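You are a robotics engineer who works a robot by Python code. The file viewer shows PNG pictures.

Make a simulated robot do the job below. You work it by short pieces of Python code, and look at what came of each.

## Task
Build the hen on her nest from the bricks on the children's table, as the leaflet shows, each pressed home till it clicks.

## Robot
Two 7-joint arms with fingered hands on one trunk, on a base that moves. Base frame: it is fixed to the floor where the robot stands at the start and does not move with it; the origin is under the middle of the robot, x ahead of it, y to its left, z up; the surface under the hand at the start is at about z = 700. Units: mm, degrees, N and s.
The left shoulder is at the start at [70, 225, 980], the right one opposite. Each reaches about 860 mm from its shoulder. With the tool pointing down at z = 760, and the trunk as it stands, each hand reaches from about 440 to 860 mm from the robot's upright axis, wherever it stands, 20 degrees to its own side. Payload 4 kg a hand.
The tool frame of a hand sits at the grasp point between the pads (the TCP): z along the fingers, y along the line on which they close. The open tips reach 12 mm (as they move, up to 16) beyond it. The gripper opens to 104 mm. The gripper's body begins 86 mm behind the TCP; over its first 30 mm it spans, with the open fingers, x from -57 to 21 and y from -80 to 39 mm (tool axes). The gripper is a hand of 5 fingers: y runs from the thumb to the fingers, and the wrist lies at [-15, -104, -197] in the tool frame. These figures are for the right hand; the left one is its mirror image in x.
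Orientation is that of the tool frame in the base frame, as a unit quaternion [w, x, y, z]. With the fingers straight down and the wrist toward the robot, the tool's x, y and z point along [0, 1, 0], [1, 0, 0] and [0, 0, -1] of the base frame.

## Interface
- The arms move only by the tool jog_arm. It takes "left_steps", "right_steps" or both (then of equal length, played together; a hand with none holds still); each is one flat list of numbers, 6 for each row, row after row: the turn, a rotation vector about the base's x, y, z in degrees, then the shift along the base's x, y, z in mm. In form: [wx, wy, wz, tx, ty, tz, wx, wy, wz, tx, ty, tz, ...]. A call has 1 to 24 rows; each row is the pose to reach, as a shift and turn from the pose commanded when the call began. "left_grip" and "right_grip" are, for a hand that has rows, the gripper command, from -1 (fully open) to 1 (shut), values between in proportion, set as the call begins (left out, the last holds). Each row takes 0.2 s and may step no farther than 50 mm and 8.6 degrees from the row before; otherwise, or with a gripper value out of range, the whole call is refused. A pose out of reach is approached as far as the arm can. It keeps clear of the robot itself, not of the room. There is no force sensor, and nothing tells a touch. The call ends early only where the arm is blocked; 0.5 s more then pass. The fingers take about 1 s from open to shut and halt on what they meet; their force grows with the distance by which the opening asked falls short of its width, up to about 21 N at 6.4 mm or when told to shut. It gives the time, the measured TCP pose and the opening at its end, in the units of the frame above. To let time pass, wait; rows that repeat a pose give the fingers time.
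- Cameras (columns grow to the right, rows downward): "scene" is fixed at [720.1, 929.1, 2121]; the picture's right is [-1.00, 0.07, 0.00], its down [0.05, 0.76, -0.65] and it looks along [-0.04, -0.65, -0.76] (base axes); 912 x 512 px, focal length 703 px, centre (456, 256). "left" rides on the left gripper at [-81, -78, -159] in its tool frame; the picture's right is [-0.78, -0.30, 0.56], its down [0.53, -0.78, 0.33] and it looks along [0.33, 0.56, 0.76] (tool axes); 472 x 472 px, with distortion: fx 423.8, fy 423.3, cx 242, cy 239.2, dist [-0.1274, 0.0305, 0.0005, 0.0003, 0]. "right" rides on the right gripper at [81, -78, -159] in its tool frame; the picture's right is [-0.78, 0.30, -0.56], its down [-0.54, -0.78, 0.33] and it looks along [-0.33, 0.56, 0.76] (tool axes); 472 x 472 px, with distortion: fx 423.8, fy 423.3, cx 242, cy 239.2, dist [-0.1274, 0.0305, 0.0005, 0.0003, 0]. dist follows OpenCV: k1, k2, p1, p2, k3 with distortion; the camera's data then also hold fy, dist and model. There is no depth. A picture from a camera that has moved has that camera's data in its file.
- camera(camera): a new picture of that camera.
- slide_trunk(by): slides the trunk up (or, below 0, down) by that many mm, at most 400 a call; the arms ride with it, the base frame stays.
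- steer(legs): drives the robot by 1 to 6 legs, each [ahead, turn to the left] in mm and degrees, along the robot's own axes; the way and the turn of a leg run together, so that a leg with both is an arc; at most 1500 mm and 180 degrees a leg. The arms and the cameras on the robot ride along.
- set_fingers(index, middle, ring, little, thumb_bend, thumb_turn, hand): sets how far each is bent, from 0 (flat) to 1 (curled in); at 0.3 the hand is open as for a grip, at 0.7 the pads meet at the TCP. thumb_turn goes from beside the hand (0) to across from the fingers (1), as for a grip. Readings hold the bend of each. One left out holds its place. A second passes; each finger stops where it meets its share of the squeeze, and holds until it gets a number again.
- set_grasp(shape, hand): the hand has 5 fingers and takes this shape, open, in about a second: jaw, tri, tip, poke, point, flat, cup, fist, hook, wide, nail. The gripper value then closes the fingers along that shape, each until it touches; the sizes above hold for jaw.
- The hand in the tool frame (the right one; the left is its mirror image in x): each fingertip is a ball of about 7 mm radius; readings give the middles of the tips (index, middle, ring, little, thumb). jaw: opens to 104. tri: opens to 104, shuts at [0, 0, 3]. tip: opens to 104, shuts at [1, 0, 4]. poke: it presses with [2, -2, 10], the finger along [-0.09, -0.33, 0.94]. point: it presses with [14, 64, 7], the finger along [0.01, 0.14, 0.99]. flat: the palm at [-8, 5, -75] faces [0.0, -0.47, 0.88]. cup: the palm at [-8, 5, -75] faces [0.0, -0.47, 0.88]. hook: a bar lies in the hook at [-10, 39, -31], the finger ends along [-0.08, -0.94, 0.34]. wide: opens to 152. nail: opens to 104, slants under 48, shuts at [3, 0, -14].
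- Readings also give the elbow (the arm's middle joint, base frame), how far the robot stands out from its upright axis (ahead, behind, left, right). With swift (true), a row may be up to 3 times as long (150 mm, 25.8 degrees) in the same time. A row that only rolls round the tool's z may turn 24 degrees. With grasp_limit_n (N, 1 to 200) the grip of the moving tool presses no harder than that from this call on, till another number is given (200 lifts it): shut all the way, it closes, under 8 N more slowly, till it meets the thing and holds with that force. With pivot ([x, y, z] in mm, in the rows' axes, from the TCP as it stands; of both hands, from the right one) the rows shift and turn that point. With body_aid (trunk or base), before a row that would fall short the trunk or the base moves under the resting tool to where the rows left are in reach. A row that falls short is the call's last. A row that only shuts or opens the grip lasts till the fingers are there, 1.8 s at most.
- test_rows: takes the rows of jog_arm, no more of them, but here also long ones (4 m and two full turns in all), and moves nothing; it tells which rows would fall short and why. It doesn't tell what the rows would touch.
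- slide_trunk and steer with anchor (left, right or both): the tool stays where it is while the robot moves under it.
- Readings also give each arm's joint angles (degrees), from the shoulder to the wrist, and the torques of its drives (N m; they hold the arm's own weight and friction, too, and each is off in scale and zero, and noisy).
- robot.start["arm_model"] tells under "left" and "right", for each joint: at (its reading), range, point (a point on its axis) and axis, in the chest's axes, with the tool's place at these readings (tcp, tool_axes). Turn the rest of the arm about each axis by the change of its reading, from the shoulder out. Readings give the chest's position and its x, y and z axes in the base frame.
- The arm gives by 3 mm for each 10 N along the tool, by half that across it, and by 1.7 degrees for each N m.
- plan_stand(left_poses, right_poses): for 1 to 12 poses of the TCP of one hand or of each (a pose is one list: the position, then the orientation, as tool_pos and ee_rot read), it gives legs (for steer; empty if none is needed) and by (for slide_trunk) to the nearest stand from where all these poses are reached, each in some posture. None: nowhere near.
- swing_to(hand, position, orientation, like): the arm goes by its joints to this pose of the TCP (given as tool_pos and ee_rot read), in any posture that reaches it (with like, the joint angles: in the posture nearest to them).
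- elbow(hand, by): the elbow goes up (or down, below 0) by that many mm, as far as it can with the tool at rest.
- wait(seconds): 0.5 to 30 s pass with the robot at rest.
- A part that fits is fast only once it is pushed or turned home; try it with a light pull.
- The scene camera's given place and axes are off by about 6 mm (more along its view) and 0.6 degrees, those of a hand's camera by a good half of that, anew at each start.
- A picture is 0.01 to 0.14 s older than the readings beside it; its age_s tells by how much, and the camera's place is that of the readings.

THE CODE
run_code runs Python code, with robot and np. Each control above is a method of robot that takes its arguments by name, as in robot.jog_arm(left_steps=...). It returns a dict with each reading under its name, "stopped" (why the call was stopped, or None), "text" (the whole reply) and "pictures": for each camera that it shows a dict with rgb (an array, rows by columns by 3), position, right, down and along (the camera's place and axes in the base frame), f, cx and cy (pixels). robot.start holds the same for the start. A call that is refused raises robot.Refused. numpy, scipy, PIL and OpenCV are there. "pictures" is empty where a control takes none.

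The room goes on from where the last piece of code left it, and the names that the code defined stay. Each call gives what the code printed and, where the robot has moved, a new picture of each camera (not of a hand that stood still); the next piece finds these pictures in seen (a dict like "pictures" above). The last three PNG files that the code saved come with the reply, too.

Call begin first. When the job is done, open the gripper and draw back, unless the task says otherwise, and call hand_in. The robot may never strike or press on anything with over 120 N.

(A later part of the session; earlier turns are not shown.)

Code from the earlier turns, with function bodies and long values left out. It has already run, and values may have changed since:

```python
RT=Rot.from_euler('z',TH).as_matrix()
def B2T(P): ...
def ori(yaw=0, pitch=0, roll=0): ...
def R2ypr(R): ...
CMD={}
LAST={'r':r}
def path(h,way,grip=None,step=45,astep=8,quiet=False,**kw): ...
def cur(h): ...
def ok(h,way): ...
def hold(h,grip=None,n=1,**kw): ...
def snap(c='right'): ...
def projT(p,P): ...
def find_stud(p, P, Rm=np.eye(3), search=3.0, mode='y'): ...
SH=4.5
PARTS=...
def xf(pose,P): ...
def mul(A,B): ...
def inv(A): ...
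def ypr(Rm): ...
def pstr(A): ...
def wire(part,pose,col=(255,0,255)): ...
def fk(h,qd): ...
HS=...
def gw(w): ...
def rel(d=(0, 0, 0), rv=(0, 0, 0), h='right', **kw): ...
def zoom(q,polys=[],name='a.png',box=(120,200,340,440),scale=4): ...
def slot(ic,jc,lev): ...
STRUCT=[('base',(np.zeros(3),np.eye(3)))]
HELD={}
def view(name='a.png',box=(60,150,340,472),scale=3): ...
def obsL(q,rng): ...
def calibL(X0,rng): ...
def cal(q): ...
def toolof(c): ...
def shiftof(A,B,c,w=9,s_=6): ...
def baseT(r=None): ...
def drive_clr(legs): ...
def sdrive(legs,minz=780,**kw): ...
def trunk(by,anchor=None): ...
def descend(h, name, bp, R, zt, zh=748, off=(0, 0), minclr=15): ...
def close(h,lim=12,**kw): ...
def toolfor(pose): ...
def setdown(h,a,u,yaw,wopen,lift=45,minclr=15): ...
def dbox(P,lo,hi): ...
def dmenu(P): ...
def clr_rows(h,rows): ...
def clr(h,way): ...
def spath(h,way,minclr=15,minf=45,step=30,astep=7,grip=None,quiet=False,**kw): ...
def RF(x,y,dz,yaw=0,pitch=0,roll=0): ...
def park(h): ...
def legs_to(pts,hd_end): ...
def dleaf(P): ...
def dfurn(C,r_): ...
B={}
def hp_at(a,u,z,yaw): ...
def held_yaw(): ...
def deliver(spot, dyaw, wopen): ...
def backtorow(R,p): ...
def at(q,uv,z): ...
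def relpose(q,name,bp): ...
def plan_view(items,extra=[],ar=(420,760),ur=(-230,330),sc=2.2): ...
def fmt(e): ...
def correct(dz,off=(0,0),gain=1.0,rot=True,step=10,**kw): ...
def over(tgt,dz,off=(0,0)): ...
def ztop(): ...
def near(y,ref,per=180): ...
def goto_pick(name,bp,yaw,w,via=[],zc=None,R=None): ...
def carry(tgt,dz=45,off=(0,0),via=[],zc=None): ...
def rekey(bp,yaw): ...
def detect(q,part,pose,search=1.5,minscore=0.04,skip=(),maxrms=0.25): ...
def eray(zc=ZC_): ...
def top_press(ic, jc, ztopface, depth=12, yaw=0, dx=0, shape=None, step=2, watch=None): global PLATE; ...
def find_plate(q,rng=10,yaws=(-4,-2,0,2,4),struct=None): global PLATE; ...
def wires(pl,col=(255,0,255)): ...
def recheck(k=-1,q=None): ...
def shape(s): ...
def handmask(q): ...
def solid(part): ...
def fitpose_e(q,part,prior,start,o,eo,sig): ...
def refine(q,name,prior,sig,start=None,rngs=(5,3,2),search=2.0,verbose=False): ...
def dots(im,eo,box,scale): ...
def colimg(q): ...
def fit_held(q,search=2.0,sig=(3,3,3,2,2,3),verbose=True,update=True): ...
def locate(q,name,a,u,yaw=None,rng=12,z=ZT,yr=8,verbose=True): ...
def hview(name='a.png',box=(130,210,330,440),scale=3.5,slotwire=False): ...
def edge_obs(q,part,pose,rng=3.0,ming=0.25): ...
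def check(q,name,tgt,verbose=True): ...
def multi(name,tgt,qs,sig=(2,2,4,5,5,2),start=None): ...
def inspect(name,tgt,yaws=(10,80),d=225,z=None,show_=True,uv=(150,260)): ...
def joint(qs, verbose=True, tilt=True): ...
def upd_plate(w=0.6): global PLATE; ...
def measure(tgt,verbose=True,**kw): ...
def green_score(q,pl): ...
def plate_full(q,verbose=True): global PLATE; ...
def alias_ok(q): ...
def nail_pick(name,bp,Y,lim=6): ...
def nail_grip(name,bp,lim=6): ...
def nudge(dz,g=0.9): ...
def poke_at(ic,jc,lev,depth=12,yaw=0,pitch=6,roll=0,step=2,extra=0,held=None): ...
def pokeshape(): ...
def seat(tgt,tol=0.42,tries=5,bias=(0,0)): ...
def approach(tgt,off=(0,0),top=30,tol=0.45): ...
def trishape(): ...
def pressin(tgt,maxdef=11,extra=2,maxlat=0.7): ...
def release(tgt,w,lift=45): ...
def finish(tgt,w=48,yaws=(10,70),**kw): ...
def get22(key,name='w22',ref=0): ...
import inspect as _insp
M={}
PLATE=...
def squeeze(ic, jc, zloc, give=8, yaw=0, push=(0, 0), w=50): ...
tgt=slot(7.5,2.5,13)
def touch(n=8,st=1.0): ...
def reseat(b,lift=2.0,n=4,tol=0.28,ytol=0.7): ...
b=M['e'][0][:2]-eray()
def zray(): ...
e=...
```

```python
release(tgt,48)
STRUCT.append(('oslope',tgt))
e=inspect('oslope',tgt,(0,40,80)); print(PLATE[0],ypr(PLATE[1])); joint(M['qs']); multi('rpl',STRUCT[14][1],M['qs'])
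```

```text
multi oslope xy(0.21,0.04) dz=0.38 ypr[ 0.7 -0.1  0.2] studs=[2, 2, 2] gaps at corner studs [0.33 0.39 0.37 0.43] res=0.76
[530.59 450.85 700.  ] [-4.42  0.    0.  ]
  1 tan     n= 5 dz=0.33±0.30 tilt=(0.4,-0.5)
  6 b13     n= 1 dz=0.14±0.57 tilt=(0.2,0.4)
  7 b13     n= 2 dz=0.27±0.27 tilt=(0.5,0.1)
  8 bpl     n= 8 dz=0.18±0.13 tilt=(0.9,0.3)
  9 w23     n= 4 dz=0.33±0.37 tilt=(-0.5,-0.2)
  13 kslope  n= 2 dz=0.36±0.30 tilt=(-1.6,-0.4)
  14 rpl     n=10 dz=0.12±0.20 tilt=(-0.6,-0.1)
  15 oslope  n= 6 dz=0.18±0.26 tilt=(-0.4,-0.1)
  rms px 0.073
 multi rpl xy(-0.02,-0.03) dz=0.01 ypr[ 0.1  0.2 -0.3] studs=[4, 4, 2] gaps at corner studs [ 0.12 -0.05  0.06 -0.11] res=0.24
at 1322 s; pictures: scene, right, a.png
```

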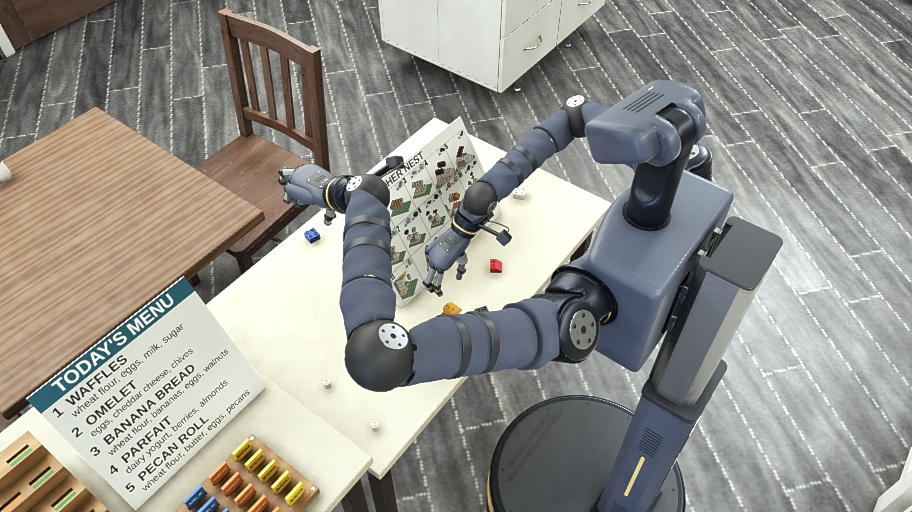

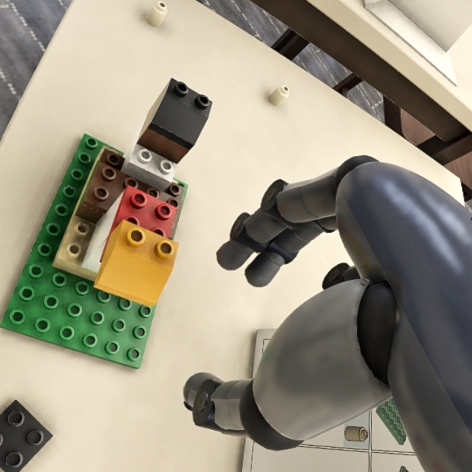

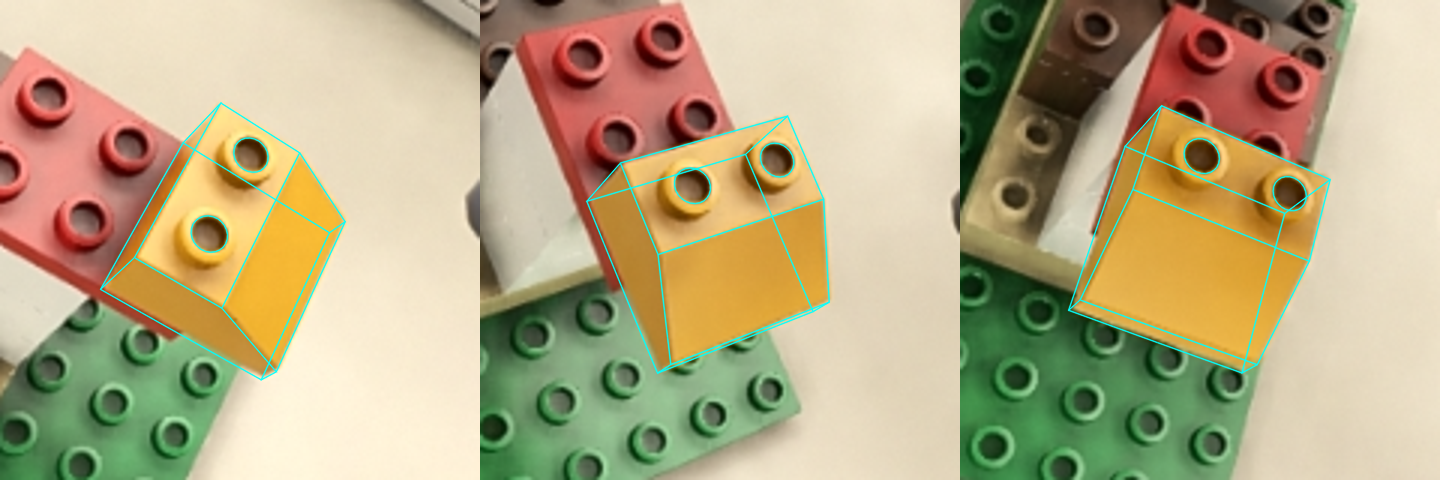

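```python
rel([0,0,max(0,ztop()+45-cur('right')[2])],step=12,quiet=True)
spath('right',[(np.r_[520,300,860],ori(40)),(np.r_[520,150,830],ori(15)),(np.r_[580,-60,800],ori(15))],quiet=True,grip=gw(54))
bp=rekey(B['w22c'],19.9); bp=goto_pick('w22',bp,19.9,54,zc=785)
bp=descend('right','w22',bp,ori(ypr(bp[1])[0]),717.5); HELD['sig']=None; close('right',15); hview()
```

```text
w22 [656.86 -87.26 700.  ] ypr[19.78 -0.   -0.  ] n=4/4 rms=0.05 sc=0.60
w22 [656.28 -88.83 700.  ] ypr[19.77  0.   -0.  ] n=4/4 rms=0.06 sc=0.55
w22 [655.99 -87.84 700.  ] ypr[19.72 -0.   -0.  ] n=4/4 rms=0.17 sc=0.62
 last correction [ 0.08 -1.57 -3.98]
w22 [655.71 -88.13 700.  ] ypr[19.65  0.   -0.  ] n=4/4 rms=0.05 sc=0.61
 tool-brick [-0.12 -0.69 16.42]
 held n=[0, 1, 2, 3] rms=0.01 moved in hand [-2.35 -1.86 -0.09] [-0.91 -0.12  4.6 ]
 width 22.6 brick [653.47 -89.9  700.06] ypr[24.24  0.24 -0.89] tips [[9.6, 17.0, 5.1], [-8.8, 19.0, 3.9], [-1.8, -24.5, 3.2]]
at 1333 s; pictures: scene, right, a.png
```

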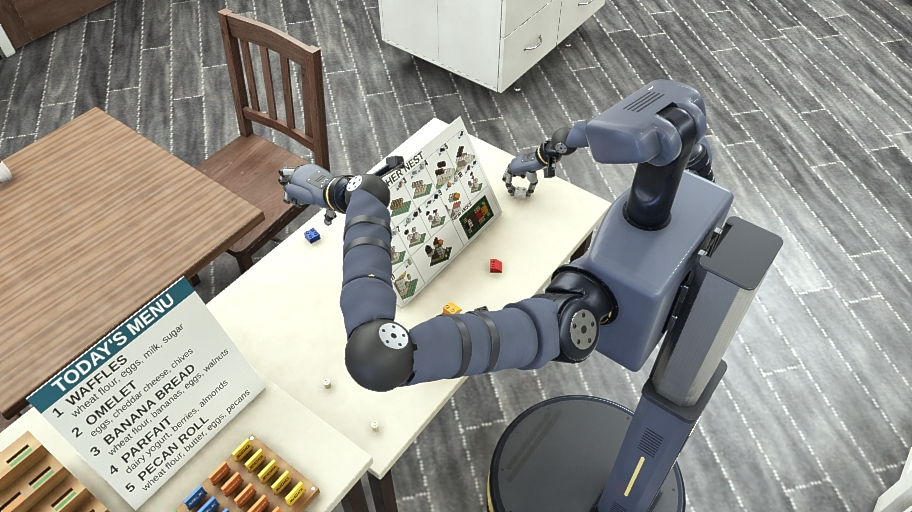

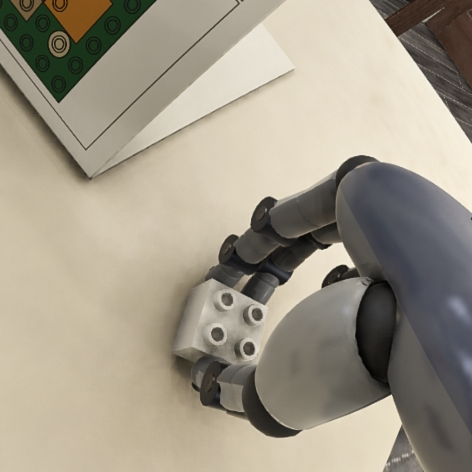

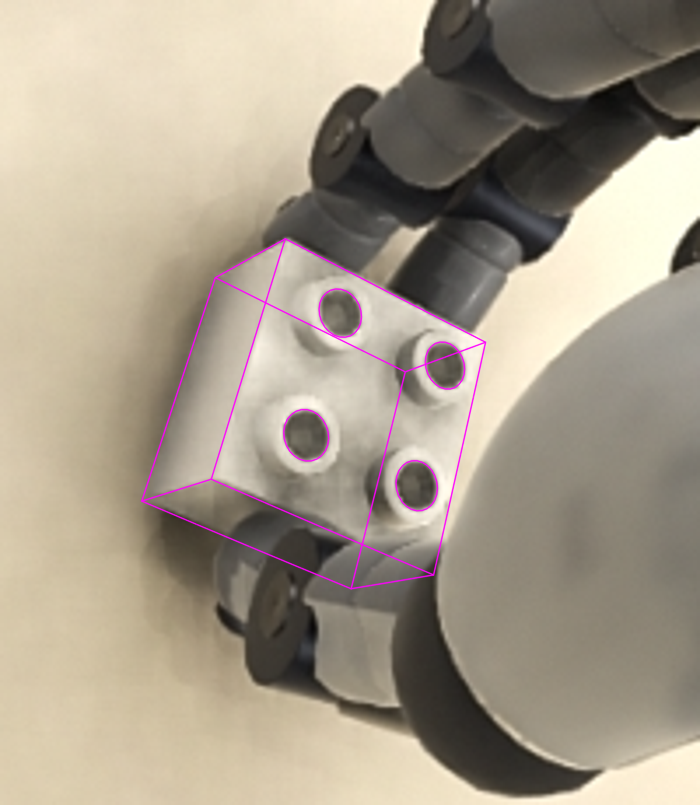

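```python
tgt=slot(5.5,2.5,13)
path('right',[(cur('right')+[0,0,24],None)],step=8,quiet=True)
q=cal(snap()); hp=fit_held(q)
p,R=over(tgt,42,(0,3))
spath('right',[(np.r_[600,-80,780],ori(10)),(np.r_[530,30,800],ori(0)),(np.r_[520,280,p[2]+8],R),(p+[0,0,8],R),(p,R)],step=25,quiet=True)
off=np.array([0,3.0])
measure(tgt); assert alias_ok(M['q'])
correct(31,off); e=measure(tgt)
if np.linalg.norm(e[0][:2]-off)>0.9 or abs(ypr(e[1])[0])>1.2: correct(30,off,0.8); measure(tgt)
correct(13,off,step=6); measure(tgt)
correct(7,off*0.3,0.9,step=4); e=measure(tgt); hview(slotwire=True)
```

```text
held n=[0, 1, 2, 3] rms=0.01 moved in hand [ 0.32 -0.12  0.15] [-1.3   0.12  0.43]
 xy(1.27,3.02) dz=39.66 ypr[-1.3  0.1  0.1] n=4 defl[ 1.9  0.  -1.4] slip[0.7 0.1 0.2] plate[0.5 0.6]-4.3
 xy(-0.71,3.17) dz=31.14 ypr[-0.3  0.   0. ] n=4 defl[ 2.1 -0.1 -1.8] slip[ 0.  -0.1 -0.1] plate[0.6 0. ]-4.3
 xy(-0.23,3.84) dz=12.62 ypr[0.2 0.3 0.1] n=4 defl[ 1.8  1.4 -2.1] slip[ 0.  -0.1 -0. ] plate[0.1 0.8]-4.4
 xy(0.42,0.97) dz=6.68 ypr[ 0.2 -0.3 -0.5] n=4 defl[ 1.8  1.4 -2. ] slip[-0.1  0.1  0.1] plate[-0.5  0.3]-4.2
at 1343 s; pictures: scene, right, a.png
```

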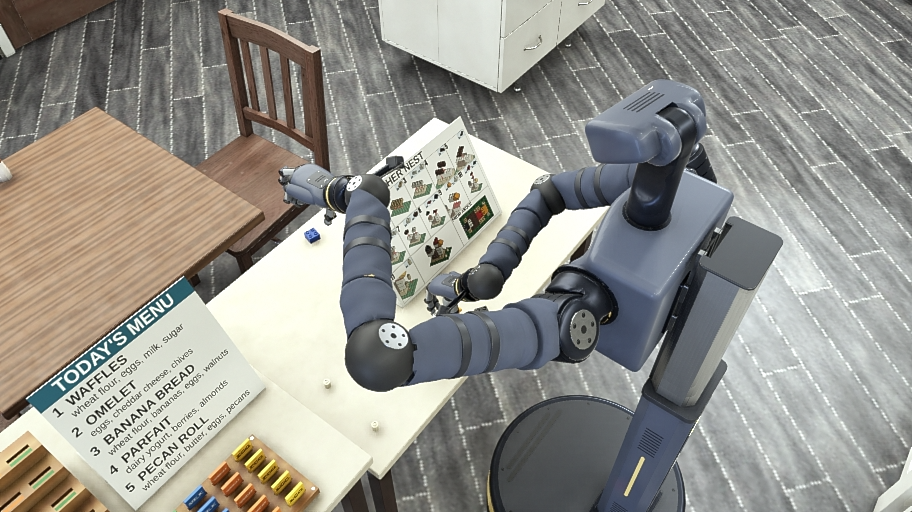

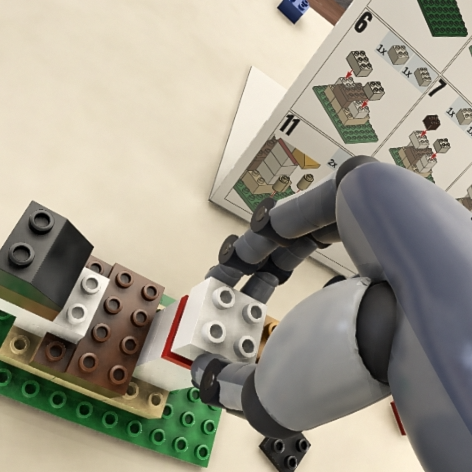

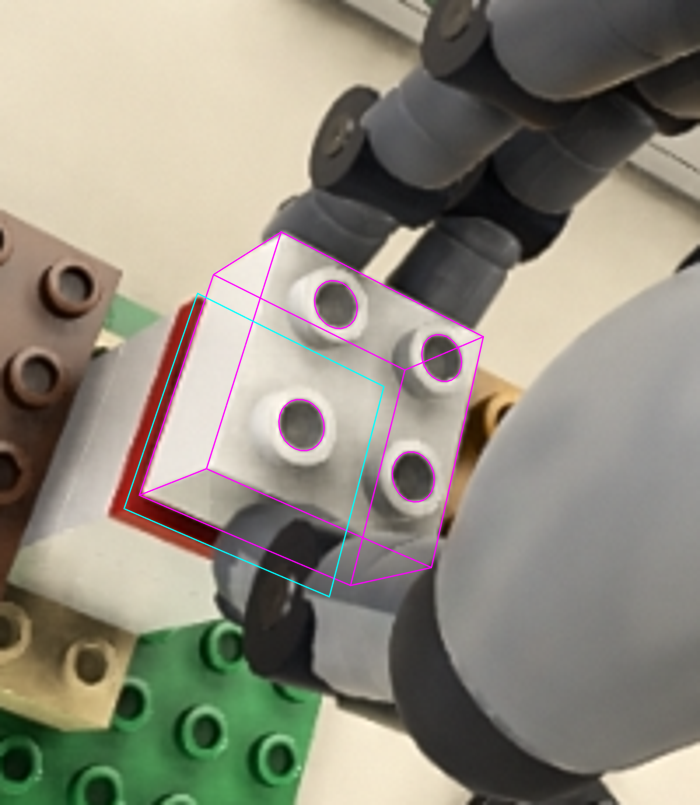

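```python
for k in range(3):
    e=M['e']
    if np.hypot(e[0][0],e[0][1]-0.1)<0.35 and abs(ypr(e[1])[0])<0.7: break
    rel(M['T'][1]@np.r_[-0.75*(e[0][:2]-[0,0.1]),0]+[0,0,-0.3],quiet=True); e=measure(tgt)
touch(n=5); print(zray())
```

```text
xy(-0.27,0.62) dz=6.82 ypr[ 0.1 -0.3 -0.4] n=4 defl[ 2.1  1.2 -1.9] slip[0. 0. 0.] plate[ 0.4 -0.4]-4.2
 xy(-0.39,0.64) dz=6.88 ypr[ 0.1 -0.2 -0.4] n=4 defl[ 2.   1.5 -1.7] slip[ 0.1 -0.2 -0.2] plate[ 0.2 -0.1]-4.2
 xy(0.44,-0.00) dz=6.34 ypr[ 0.4 -0.4 -0.3] n=4 defl[ 2.2  1.8 -1.6] slip[-0.   0.1  0.1] plate[-0.1  0.5]-4.3
 xy(-0.11,-0.08) dz=6.17 ypr[ 1.9 -0.6 -0.1] n=4 defl[0.5 0.9 0.3] slip[-0.1 -0.1  0.3] plate[-1.  -0.8]-4.3
 xy(0.16,0.02) dz=4.82 ypr[ 2.1 -1.   0.1] n=4 defl[ 1.2  1.6 -0.6] slip[0.  0.1 0.1] plate[0.1 0.3]-4.3
 xy(0.12,0.29) dz=3.68 ypr[ 1.2 -1.  -0.3] n=4 defl[ 0.9  1.  -1.2] slip[ 0.1 -0.2 -0. ] plate[-0.6 -0.6]-4.2
 xy(0.07,0.06) dz=3.43 ypr[ 1.3 -0.8 -1.1] n=4 defl[ 1.7  1.2 -0.6] slip[-0.1 -0.2 -0.3] plate[ 0.6 -0.1]-4.4
 xy(-0.16,0.09) dz=3.46 ypr[ 0.9 -0.8 -0.7] n=4 defl[1.6 1.2 0.4] slip[ 0.3 -0.1 -0.2] plate[0.1 0.2]-4.2
  z [6.34 6.17 4.82 3.68 3.43 3.46] give [0.  1.9 1.  0.4 0.9 1.9] ray [-0.09  0.01]
(2.69, 0.09)
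at 1347 s; pictures: scene, right
```

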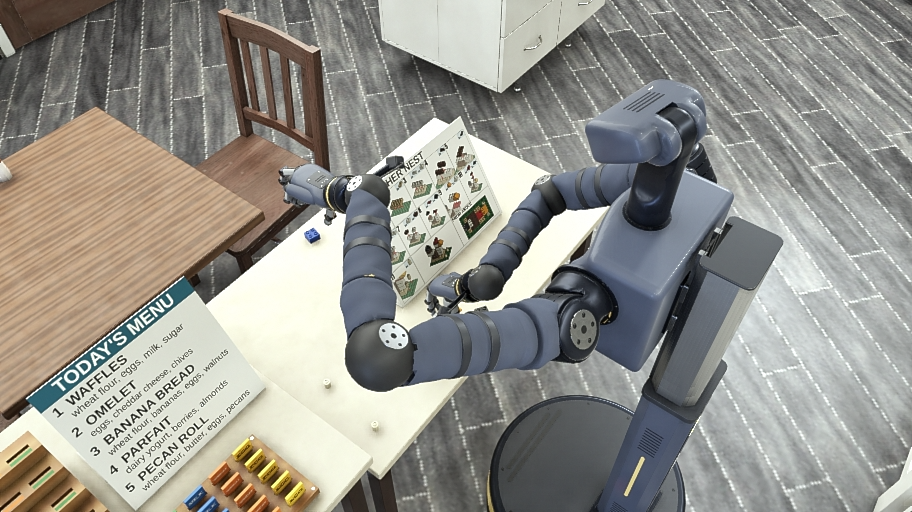

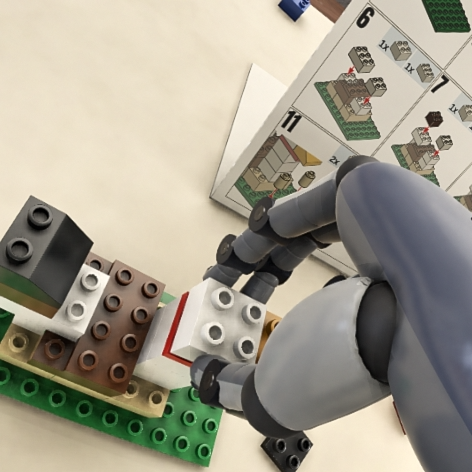

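```python
res=finish(tgt,yaws=(0,40,80),maxdef=9); print(res,PLATE[0],ypr(PLATE[1]))
if res: joint(M['qs'])
```

```text
press 3.0/3.3 2.9/4.8 2.1/5.7 0.0/5.8 0.2/6.5 -0.6/8.1 | xy(0.03,-0.20) dz=-0.63 ypr[ 0.2  0.1 -0.7]
 multi w22 xy(0.06,-0.06) dz=-0.20 ypr[ 0.2 -0.2 -0.3] studs=[4, 4, 4] gaps at corner studs [-0.18 -0.27 -0.12 -0.21] res=0.22
True [530.74 451.16 700.  ] [-4.33  0.    0.  ]
  1 tan     n= 4 dz=0.14±0.32 tilt=(0.3,-0.4)
  7 b13     n= 2 dz=0.40±0.29 tilt=(0.5,0.0)
  8 bpl     n= 9 dz=0.22±0.14 tilt=(0.6,0.3)
  9 w23     n= 6 dz=0.49±0.22 tilt=(-0.6,-0.3)
  13 kslope  n= 2 dz=0.10±0.31 tilt=(-2.1,-0.2)
  15 oslope  n= 6 dz=0.30±0.25 tilt=(-0.6,-0.2)
  16 w22     n=12 dz=0.05±0.21 tilt=(-0.6,-0.2)
  rms px 0.075
at 1359 s; pictures: scene, right
```

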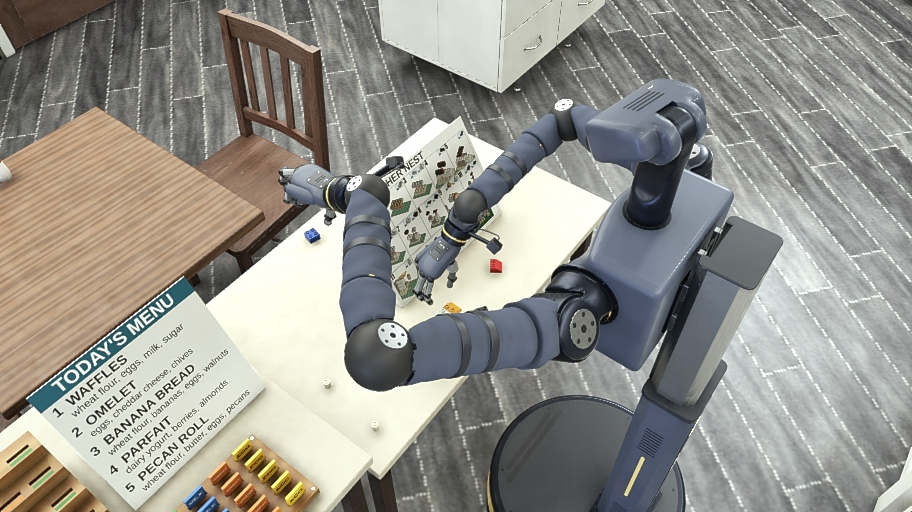

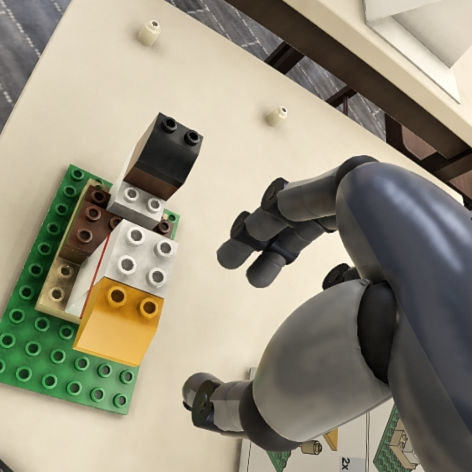

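```python
print(np.array(HS,dtype=object))
```

```text
[[8.0 50.0 0.0 10.0]
 [-9.0 50.0 0.0 10.0]
 [0.0 -50.0 0.0 10.0]
 [-45.0 42.0 -55.0 18.0]
 [-15.0 45.0 -55.0 18.0]
 [8.0 45.0 -55.0 16.0]
 [-10.0 60.0 -25.0 12.0]
 [10.0 60.0 -25.0 12.0]
 [-38.0 0.0 -95.0 24.0]
 [0.0 0.0 -95.0 24.0]
 [-35.0 -40.0 -120.0 25.0]
 [0.0 -40.0 -120.0 25.0]
 [0.0 -55.0 -30.0 14.0]
 [5.0 -45.0 -70.0 20.0]
 [-15.0 -71.0 -153.0 40.0]
 [85.0 -88.0 -170.0 30.0]
 [35.0 -85.0 -165.0 16.0]
 [-40.0 -5.0 -60.0 16.0]]
at 1359 s; pictures: none, as the robot has not moved
```

```python
def dbox(part,ps,C):
    L=xf(inv(ps),C); lo=np.array([-part['nj']*8,-part['ni']*8,0]); hi=np.array([part['nj']*8,part['ni']*8,part['h']+SH])
    return np.linalg.norm(np.maximum(0,np.maximum(lo-L,L-hi)),axis=1)
def hen_clr(p,R,tips=None,skip=(0,)):
    tips=np.array(LAST['r']['right_fingertips'] if tips is None else tips,float)
    S=np.vstack([np.c_[tips,np.full(5,7.5)],np.array(HS,float)[3:]]); C=p+S[:,:3]@(RT.T@R).T; best=(999,)
    for m,(n,lp) in enumerate(STRUCT):
        if m in skip: continue
        d=dbox(PARTS[n],mul(PLATE,lp),C)-S[:,3]
        if d.min()<best[0]: best=(round(float(d.min()),1),n,m,S[d.argmin()].round().tolist())
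    return best
rel([0,0,max(0,ztop()+45-cur('right')[2])],step=12,quiet=True)
spath('right',[(np.r_[505,300,860],ori(56.8))],quiet=True); shape('nail'); hold('right',gw(43))
for Y in (-33.2,56.8): print(Y,[hen_clr(np.r_[504.4,313.2,z],ori(Y)) for z in (694,740,780)],ok('right',[(np.r_[504,313,800],ori(Y)),(np.r_[504,313,694],ori(Y))]))
```

```text
Traceback (most recent call last):
  File "code44", line 13, in clr_rows
    qd,e,P=ik(h,qd,B2T(p),RT.T@R,ch); C,r_=body(h,B2T(p),RT.T@R,P); d=dleaf(C)-r_; f=dfurn(C,r_)
                                                                                     ~~~~~^^^^^^
  File "code51", line 14, in dfurn
    d=np.minimum.reduce([dbox(C,(438,780,0),(1080,1800,800)),dbox(C,(450,860,0),(720,1800,850)),dmenu(C),dbox(C,(1330,-90,0),(1850,450,480)),dbox(C,(1330,-90,0),(1850,40,945)),dbox(C,(1290,250,0),(2200,1200,780))])-r_
                         ~~~~^^^^^^^^^^^^^^^^^^^^^^^^^^^^^^^
  File "code168", line 2, in dbox
    L=xf(inv(ps),C); lo=np.array([-part['nj']*8,-part['ni']*8,0]); hi=np.array([part['nj']*8,part['ni']*8,part['h']+SH])
         ~~~^^^^
  File "code22", line 12, in inv
    def inv(A): return (-A[1].T@A[0],A[1].T)
                         ^^^^^^
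AttributeError: 'int' object has no attribute 'T'
at 1360 s; pictures: scene, right
```

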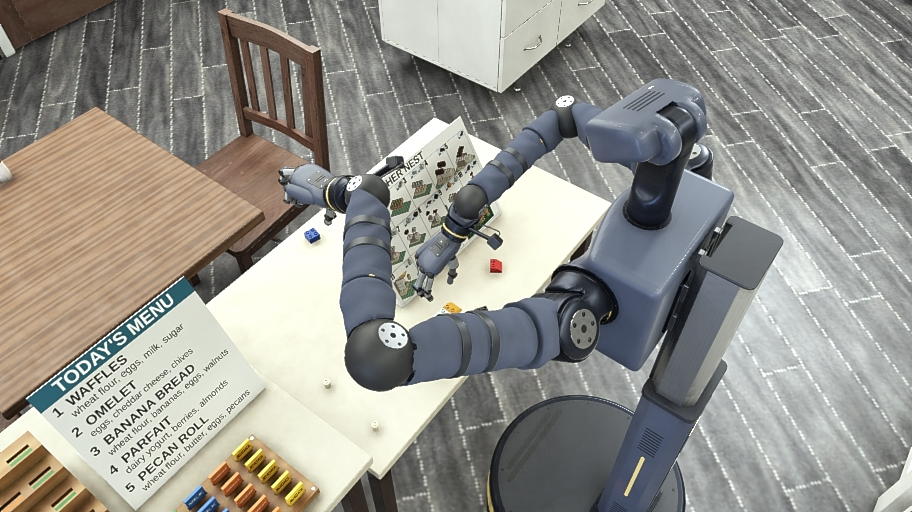

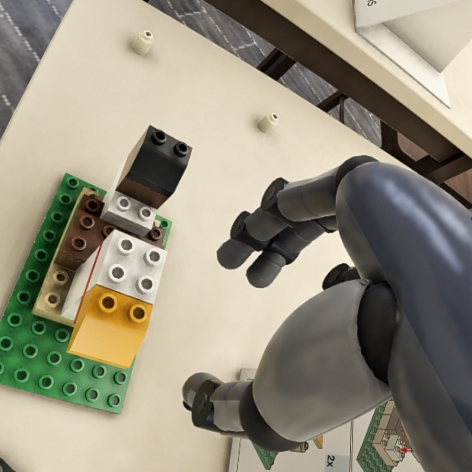

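```python
def dbox(C,lo,hi):
    C=np.atleast_2d(C); return np.linalg.norm(np.maximum(0,np.maximum(np.array(lo,float)-C,C-np.array(hi,float))),axis=1)
def dpart(part,ps,C):
    return dbox(xf(inv(ps),C),[-part['nj']*8,-part['ni']*8,0],[part['nj']*8,part['ni']*8,part['h']+SH])
def hen_clr(p,R,tips=None,skip=(0,)):
    tips=np.array(LAST['r']['right_fingertips'] if tips is None else tips,float)
    S=np.vstack([np.c_[tips,np.full(5,7.5)],np.array(HS,float)[3:]]); C=p+S[:,:3]@(RT.T@R).T; best=(999,)
    for m,(n,lp) in enumerate(STRUCT):
        if m in skip: continue
        d=dpart(PARTS[n],mul(PLATE,lp),C)-S[:,3]
        if d.min()<best[0]: best=(round(float(d.min()),1),n,m,S[d.argmin()].round().tolist())
    return best
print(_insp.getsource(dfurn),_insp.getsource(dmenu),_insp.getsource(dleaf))
spath('right',[(np.r_[505,300,860],ori(56.8))]); shape('nail'); hold('right',gw(43))
for Y in (-33.2,56.8): print(Y,[hen_clr(np.r_[504.4,313.2,z],ori(Y)) for z in (694,740,780)],ok('right',[(np.r_[504,313,800],ori(Y)),(np.r_[504,313,694],ori(Y))]))
```

```text
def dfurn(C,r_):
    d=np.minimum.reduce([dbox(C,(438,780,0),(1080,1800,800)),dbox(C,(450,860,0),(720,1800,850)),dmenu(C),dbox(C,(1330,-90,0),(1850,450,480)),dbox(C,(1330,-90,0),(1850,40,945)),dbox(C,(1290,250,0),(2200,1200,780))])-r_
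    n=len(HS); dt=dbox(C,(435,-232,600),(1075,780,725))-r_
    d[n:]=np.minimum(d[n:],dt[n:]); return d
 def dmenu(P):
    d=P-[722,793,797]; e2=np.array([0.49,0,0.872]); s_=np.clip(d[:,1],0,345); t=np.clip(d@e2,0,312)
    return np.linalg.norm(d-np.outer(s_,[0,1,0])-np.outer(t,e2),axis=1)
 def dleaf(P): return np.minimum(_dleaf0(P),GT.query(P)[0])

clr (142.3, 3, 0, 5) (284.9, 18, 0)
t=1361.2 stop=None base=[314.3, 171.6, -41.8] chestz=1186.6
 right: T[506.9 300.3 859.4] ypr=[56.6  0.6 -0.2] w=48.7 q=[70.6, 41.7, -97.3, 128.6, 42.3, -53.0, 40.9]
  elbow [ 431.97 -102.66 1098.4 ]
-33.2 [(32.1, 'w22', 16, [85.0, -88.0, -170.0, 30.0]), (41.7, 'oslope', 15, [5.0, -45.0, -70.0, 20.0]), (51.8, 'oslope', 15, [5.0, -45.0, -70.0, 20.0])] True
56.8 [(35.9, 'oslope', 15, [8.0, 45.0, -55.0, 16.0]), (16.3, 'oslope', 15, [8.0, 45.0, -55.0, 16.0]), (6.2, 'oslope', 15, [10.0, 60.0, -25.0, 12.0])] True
at 1364 s; pictures: scene, right
```

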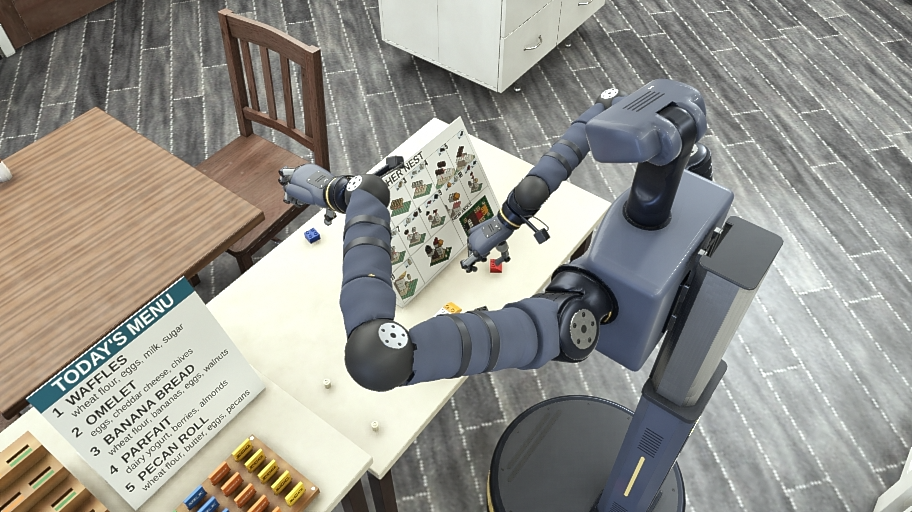

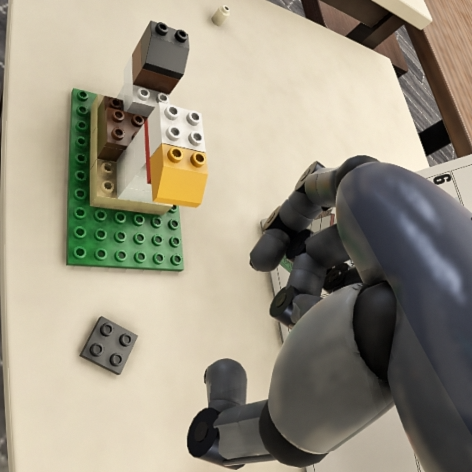

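```python
spath('right',[(np.r_[504,305,860],ori(-33.2))],quiet=True)
bp=rekey(B['kpl'],-33.2); bp=goto_pick('kpl',bp,-33.2,43,zc=840)
q=cal(snap()); c=projT(q,bp[0]+[0,0,5])[0].astype(int)
q2=dict(q); q2['rgb']=(255*(q['rgb']/255.)**0.6).astype(np.uint8)
zoom(q2,wire(PARTS['kpl'],bp),'a.png',(c[0]-50,c[1]-50,c[0]+50,c[1]+50),6)
for X in xf(bp,PARTS['kpl']['studs']): print(find_stud(q,X,bp[1],1.5,'y'))
```

```text
kpl [503.1  312.58 700.  ] ypr[-33.33  -0.     0.  ] studs=3 edges=76/76 med=0.26
{'uv': array([158.87, 349.34]), 'score': np.float64(0.4414690970666205), 'r': np.float64(3.17629524471202), 'rms': 0.13634568170920663, 'shift': array([-0.1,  0.2])}
{'uv': array([170.33, 322.37]), 'score': np.float64(0.3059540155990473), 'r': np.float64(3.147264728104012), 'rms': 0.22597040412551903, 'shift': array([-0.13,  0.22])}
{'uv': array([184.54, 362.75]), 'score': np.float64(0.42124982699076463), 'r': np.float64(3.263538959402499), 'rms': 0.2293323210820505, 'shift': array([-0.07,  0.07])}
{'uv': array([194.67, 336.29]), 'score': np.float64(0.326516725755876), 'r': np.float64(3.3200059449045107), 'rms': 0.3620988870132809, 'shift': array([-0.33,  0.13])}
at 1368 s; pictures: scene, right, a.png
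```

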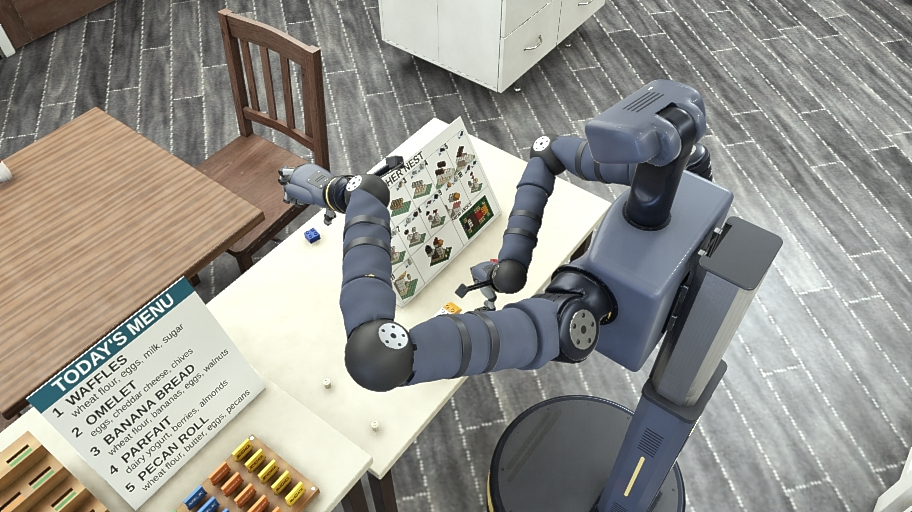

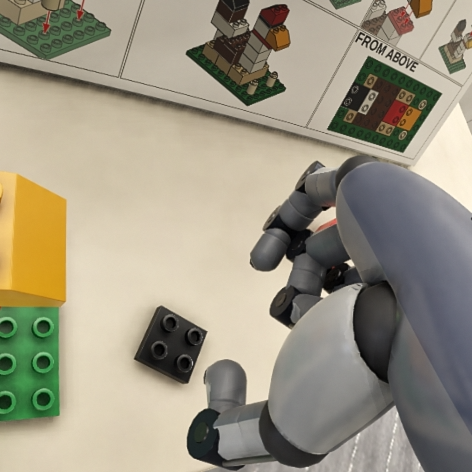

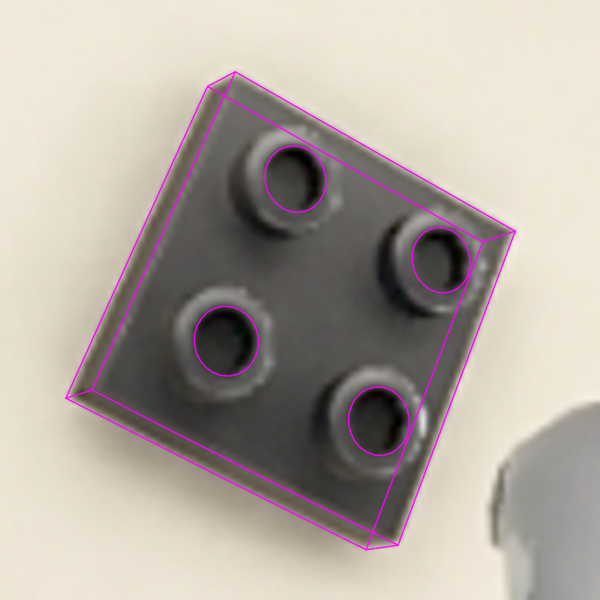

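```python
hp=nail_grip2('kpl',bp,6,side=-2.0); hview(); print(hen_clr(cur('right'),CMD['right'][1]))
```

```text
kpl [504.05 311.5  700.  ] ypr[-33.26  -0.     0.  ] studs=3 edges=55/66 med=0.21
  kpl [503.71 312.27 700.  ] ypr[-33.22   0.     0.  ] studs=4 edges=50/69 med=0.65
 last correction [-1.12  0.12 -3.29]
  kpl [503.42 311.46 700.  ] ypr[-33.55   0.     0.  ] studs=3 edges=53/70 med=0.30
 tool-brick [-0.2  -1.54 -2.18]
 nail heights [-1.1, -2.2, -4.0, -5.0, -5.5] give 0.7 offset [-0.4 -0.8 -5.4]
 held studs=3 edges=40/54 med=0.14 moved in hand [-0.25 -0.12 -0.44] [-0.7  -0.23  0.21]
 width 32.0 brick [503.87 311.11 698.88] ypr[-32.97  -0.68  -0.5 ] tips [[2.4, 20.7, -13.4], [-10.0, -4.7, -47.0], [2.0, -24.6, -15.0]]
 width 26.5
 held studs=3 edges=62/62 med=0.07 moved in hand [ 0.09  0.1  -0.88] [-4.7   1.92 -0.12]
[502.39 311.27 713.24] ypr[-33.08  -1.54  -5.47] 26.1 tool-plate [-0.3 -0.7 -4. ]
(47.0, 'oslope', 15, [5.0, -45.0, -70.0, 20.0])
at 1377 s; pictures: scene, right, a.png
```

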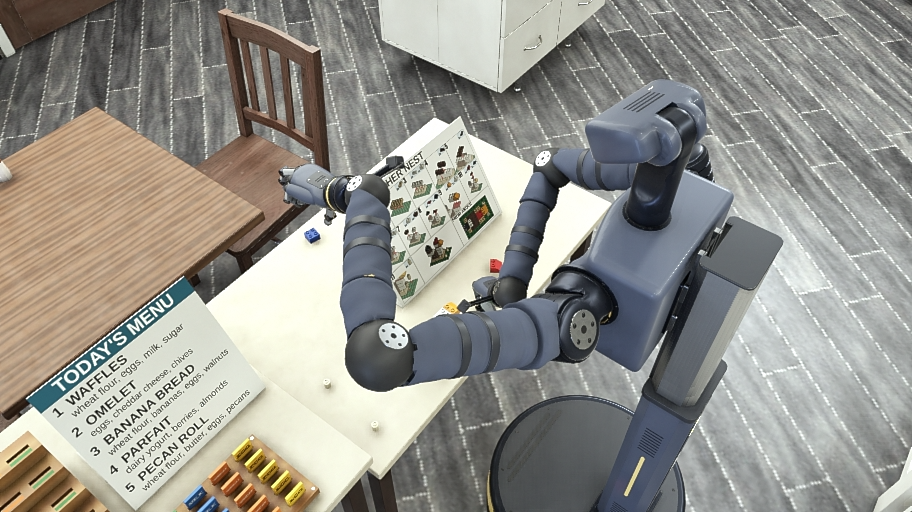

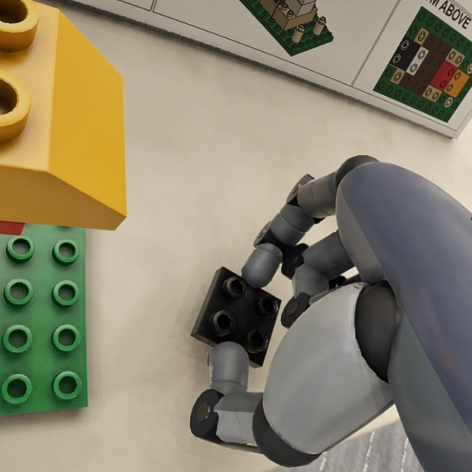

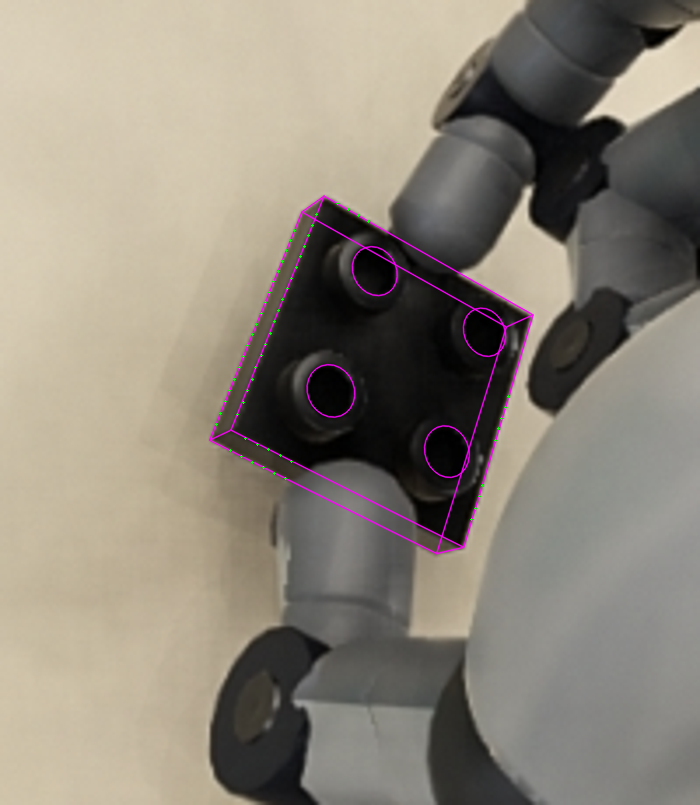

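```python
tgt=slot(5.5,2.5,16)
spath('right',[(np.r_[506,305,790],None),(np.r_[510,310,826],ori(-10,0,5))],step=25,quiet=True)
q=cal(snap()); hp=fit_held(q,search=3); print(pstr(hp),LAST['r']['right_width'])
p,R=over(tgt,20); print(p,R2ypr(R),hen_clr(p,R),hen_clr(p-[0,0,20],R))
spath('right',[(np.r_[512,330,p[2]],R),(p,R)],step=25,quiet=True)
measure(tgt,search=3); print(LAST['r']['right_width'],alias_ok(M['q']),HELD['pose'][0],M['st']); hview(slotwire=True)
```

```text
held studs=4 edges=63/63 med=0.08 moved in hand [ 0.16 -1.06 -0.68] [-2.78  0.95  2.73]
[510.96 310.76 827.11] ypr[-7.01 -0.96 -3.16] 26.0
[528.91 436.19 825.45] [-7.27 -0.98  8.2 ] (18.0, 'w22', 16, [2.0, 20.0, -13.0, 8.0]) (-1.1, 'w22', 16, [2.0, 20.0, -13.0, 8.0])
 xy(-0.70,0.25) dz=18.01 ypr[-1.  -2.9 -2. ] n=4 defl[ 1.6  0.8 -0.5] slip[ 0.1 -0.5  0.6] plate[1.2 0.3]-4.3
25.4 True [-0.3   0.19 -2.89] (4, 0.14067386095198658, 58, 58)
at 1381 s; pictures: scene, right, a.png
```

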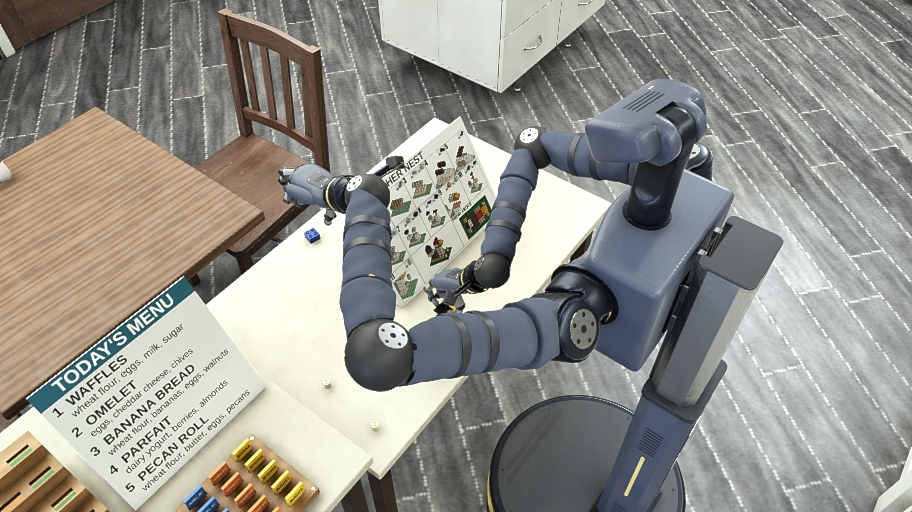

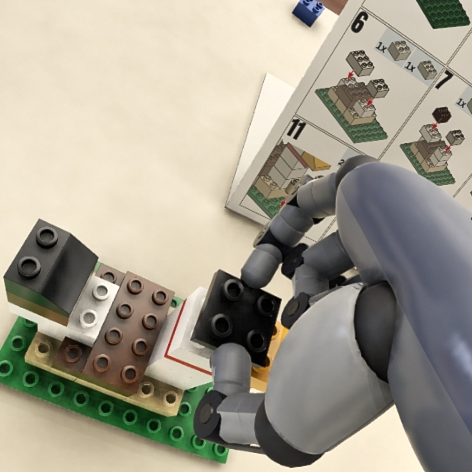

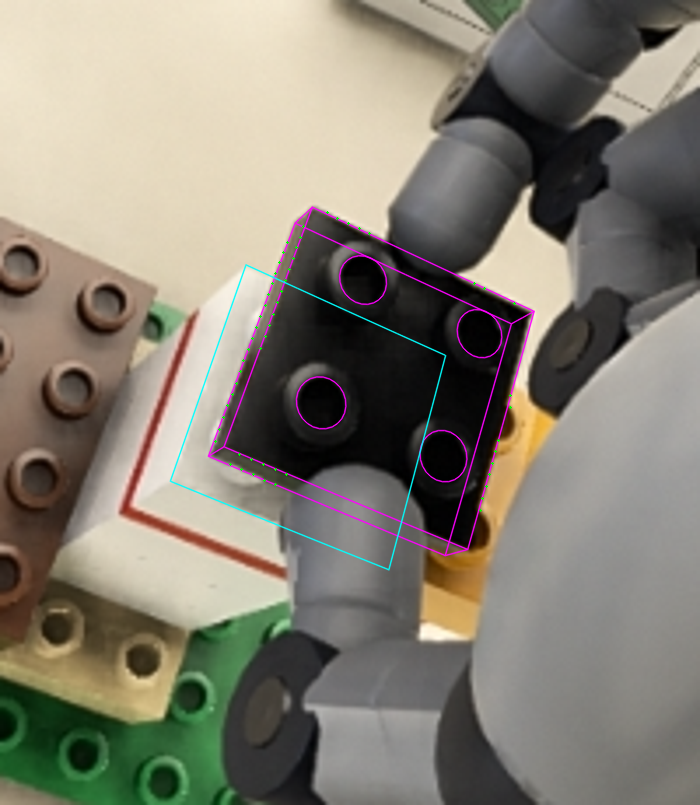

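```python
HELD['sig']=(1,1,0.7,1.5,1.5,1.5); bias=np.array([0.6,-0.5])
correct(9,bias,0.8,step=5); e=measure(tgt)
def nudgeb(dz,g=0.8):
    e=M['e']; yw=ypr(e[1])[0]
    rel(M['T'][1]@np.r_[-g*(e[0][:2]-bias),0]+[0,0,dz-e[0][2]],[0,0,-g*yw if abs(yw)>0.4 else 0],step=5,quiet=True)
nudgeb(5.5); e=measure(tgt)
for k in range(3):
    if np.hypot(*(e[0][:2]-bias))<0.35 and abs(ypr(e[1])[0])<0.8: break
    nudgeb(5.0,0.7); e=measure(tgt)
touch(n=4,st=0.9); print(zray(),HELD['pose'][0],LAST['r']['right_width']); hview(slotwire=True)
```

```text
xy(0.82,-0.14) dz=7.77 ypr[ 0.  -0.7 -0.9] n=4 defl[ 1.6  2.1 -1.8] slip[ 0.1 -0.  -0. ] plate[0.2 1.5]-4.2
 xy(0.21,-0.95) dz=5.22 ypr[ 0.  -0.7 -0.8] n=4 defl[ 0.5  0.2 -2.4] slip[-0.   0.   0.1] plate[-0.5 -1. ]-4.3
 xy(0.06,0.78) dz=6.35 ypr[ 0.1 -0.8 -0.9] n=4 defl[ 0.4  1.6 -0.6] slip[ 0. -0. -0.] plate[-0.2 -0.4]-4.3
 xy(0.34,-0.40) dz=4.10 ypr[ 0.1 -0.8 -0.9] n=4 defl[ 0.1  1.6 -1.7] slip[ 0. -0. -0.] plate[-0.2  0.2]-4.3
 xy(0.23,-0.40) dz=4.27 ypr[ 0.  -0.8 -0.9] n=4 defl[ 0.1  1.6 -0.9] slip[ 0.  0. -0.] plate[-0.  0.]-4.2
 xy(0.93,-0.16) dz=1.97 ypr[ 0.1 -0.8 -0.7] n=4 defl[ 1.1  1.8 -1.7] slip[0.  0.  0.1] plate[0.5 0. ]-4.3
 xy(0.90,-0.14) dz=1.97 ypr[ 0.1 -0.8 -0.7] n=4 defl[ 1.2  1.8 -0.9] slip[-0. -0.  0.] plate[0.3 0. ]-4.3
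 xy(0.68,-0.44) dz=1.78 ypr[ 0.1 -0.6 -1.4] n=4 defl[ 0.8  1.7 -1.5] slip[-0.1 -0.3 -0.6] plate[-0.3  0.2]-4.2
  z [4.1  4.27 1.97 1.97 1.78] give [0.  0.9 0.1 0.9 0.3] ray [0.08 0.07]
(3.09, -0.18) [-0.29 -0.16 -3.43] 25.4
at 1385 s; pictures: scene, right, a.png
```

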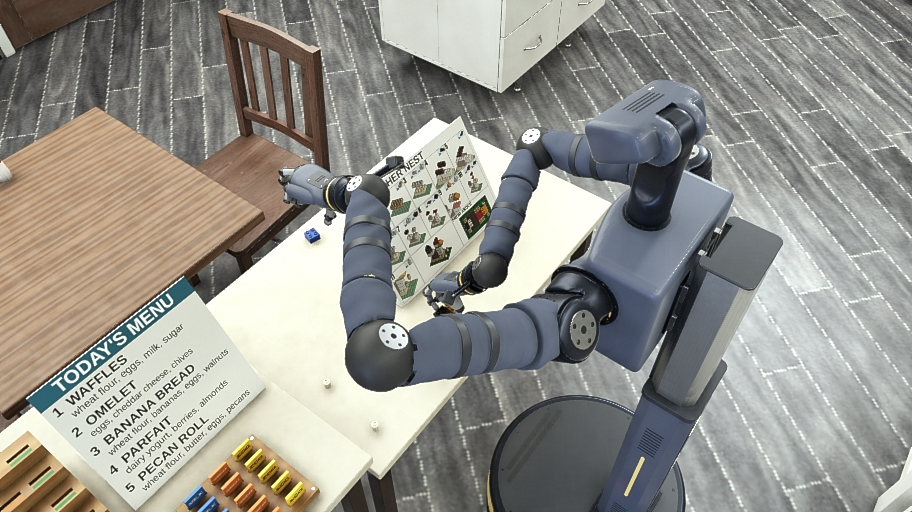

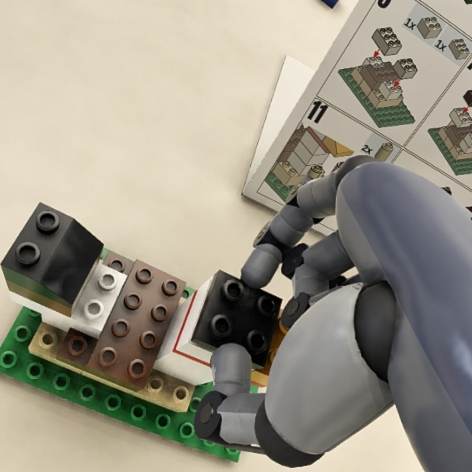

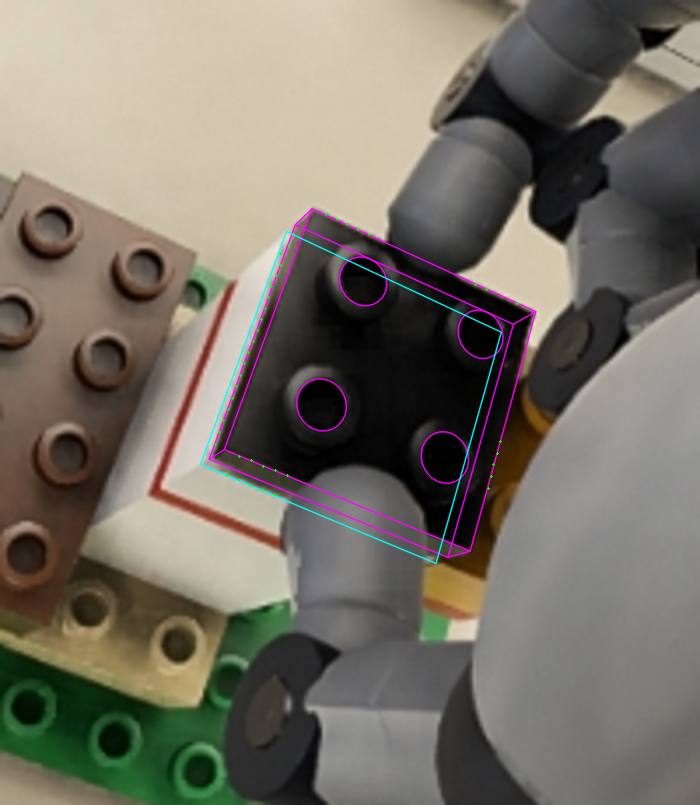

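```python
for k in range(6):
    rel([0,0,-1.2],quiet=True); e=measure(tgt); g=M['df'][2]-M['df0'][2]; zr=zray(); print('   give',round(g,1),'zray',zr,'w',LAST['r']['right_width'],'inhand',HELD['pose'][0].round(1))
    if g>3.3 or abs(ypr(e[1])[2])>5 or abs(zr[1])>0.7 or zr[0]<1.0: break
hview(slotwire=True)
```

```text
xy(0.56,-0.37) dz=1.93 ypr[ 0.2 -0.6 -1.4] n=4 defl[ 0.9  1.8 -0.6] slip[ 0.1 -0.1 -0.4] plate[-0.2 -0. ]-4.2
   give 1.1 zray (2.94, -0.16) w 25.4 inhand [-0.2 -0.3 -3.8]
 xy(0.96,-0.66) dz=1.11 ypr[ 0.1 -1.  -0.9] n=4 defl[1.4 2.1 0.2] slip[ 0.  -0.  -0.1] plate[0.6 0.3]-4.3
   give 2.0 zray (3.13, -0.12) w 25.9 inhand [-0.2 -0.3 -3.9]
 xy(0.94,-0.60) dz=1.11 ypr[-0.  -0.8 -0.8] n=4 defl[1.4 2.1 1.2] slip[ 0.  -0.  -0.1] plate[0.2 0.2]-4.2
   give 3.0 zray (3.04, -0.16) w 26.1 inhand [-0.1 -0.4 -4. ]
 xy(-1.11,1.06) dz=5.02 ypr[ 0.1 -0.3 -1.2] n=4 defl[2.3 1.6 1.9] slip[ 2.2 -1.7 -4. ] plate[ 1.  -0.3]-4.3
   give 3.7 zray (1.8, -0.19) w 26.4 inhand [ 2.1 -2.1 -8.1]
at 1387 s; pictures: scene, a.png
```

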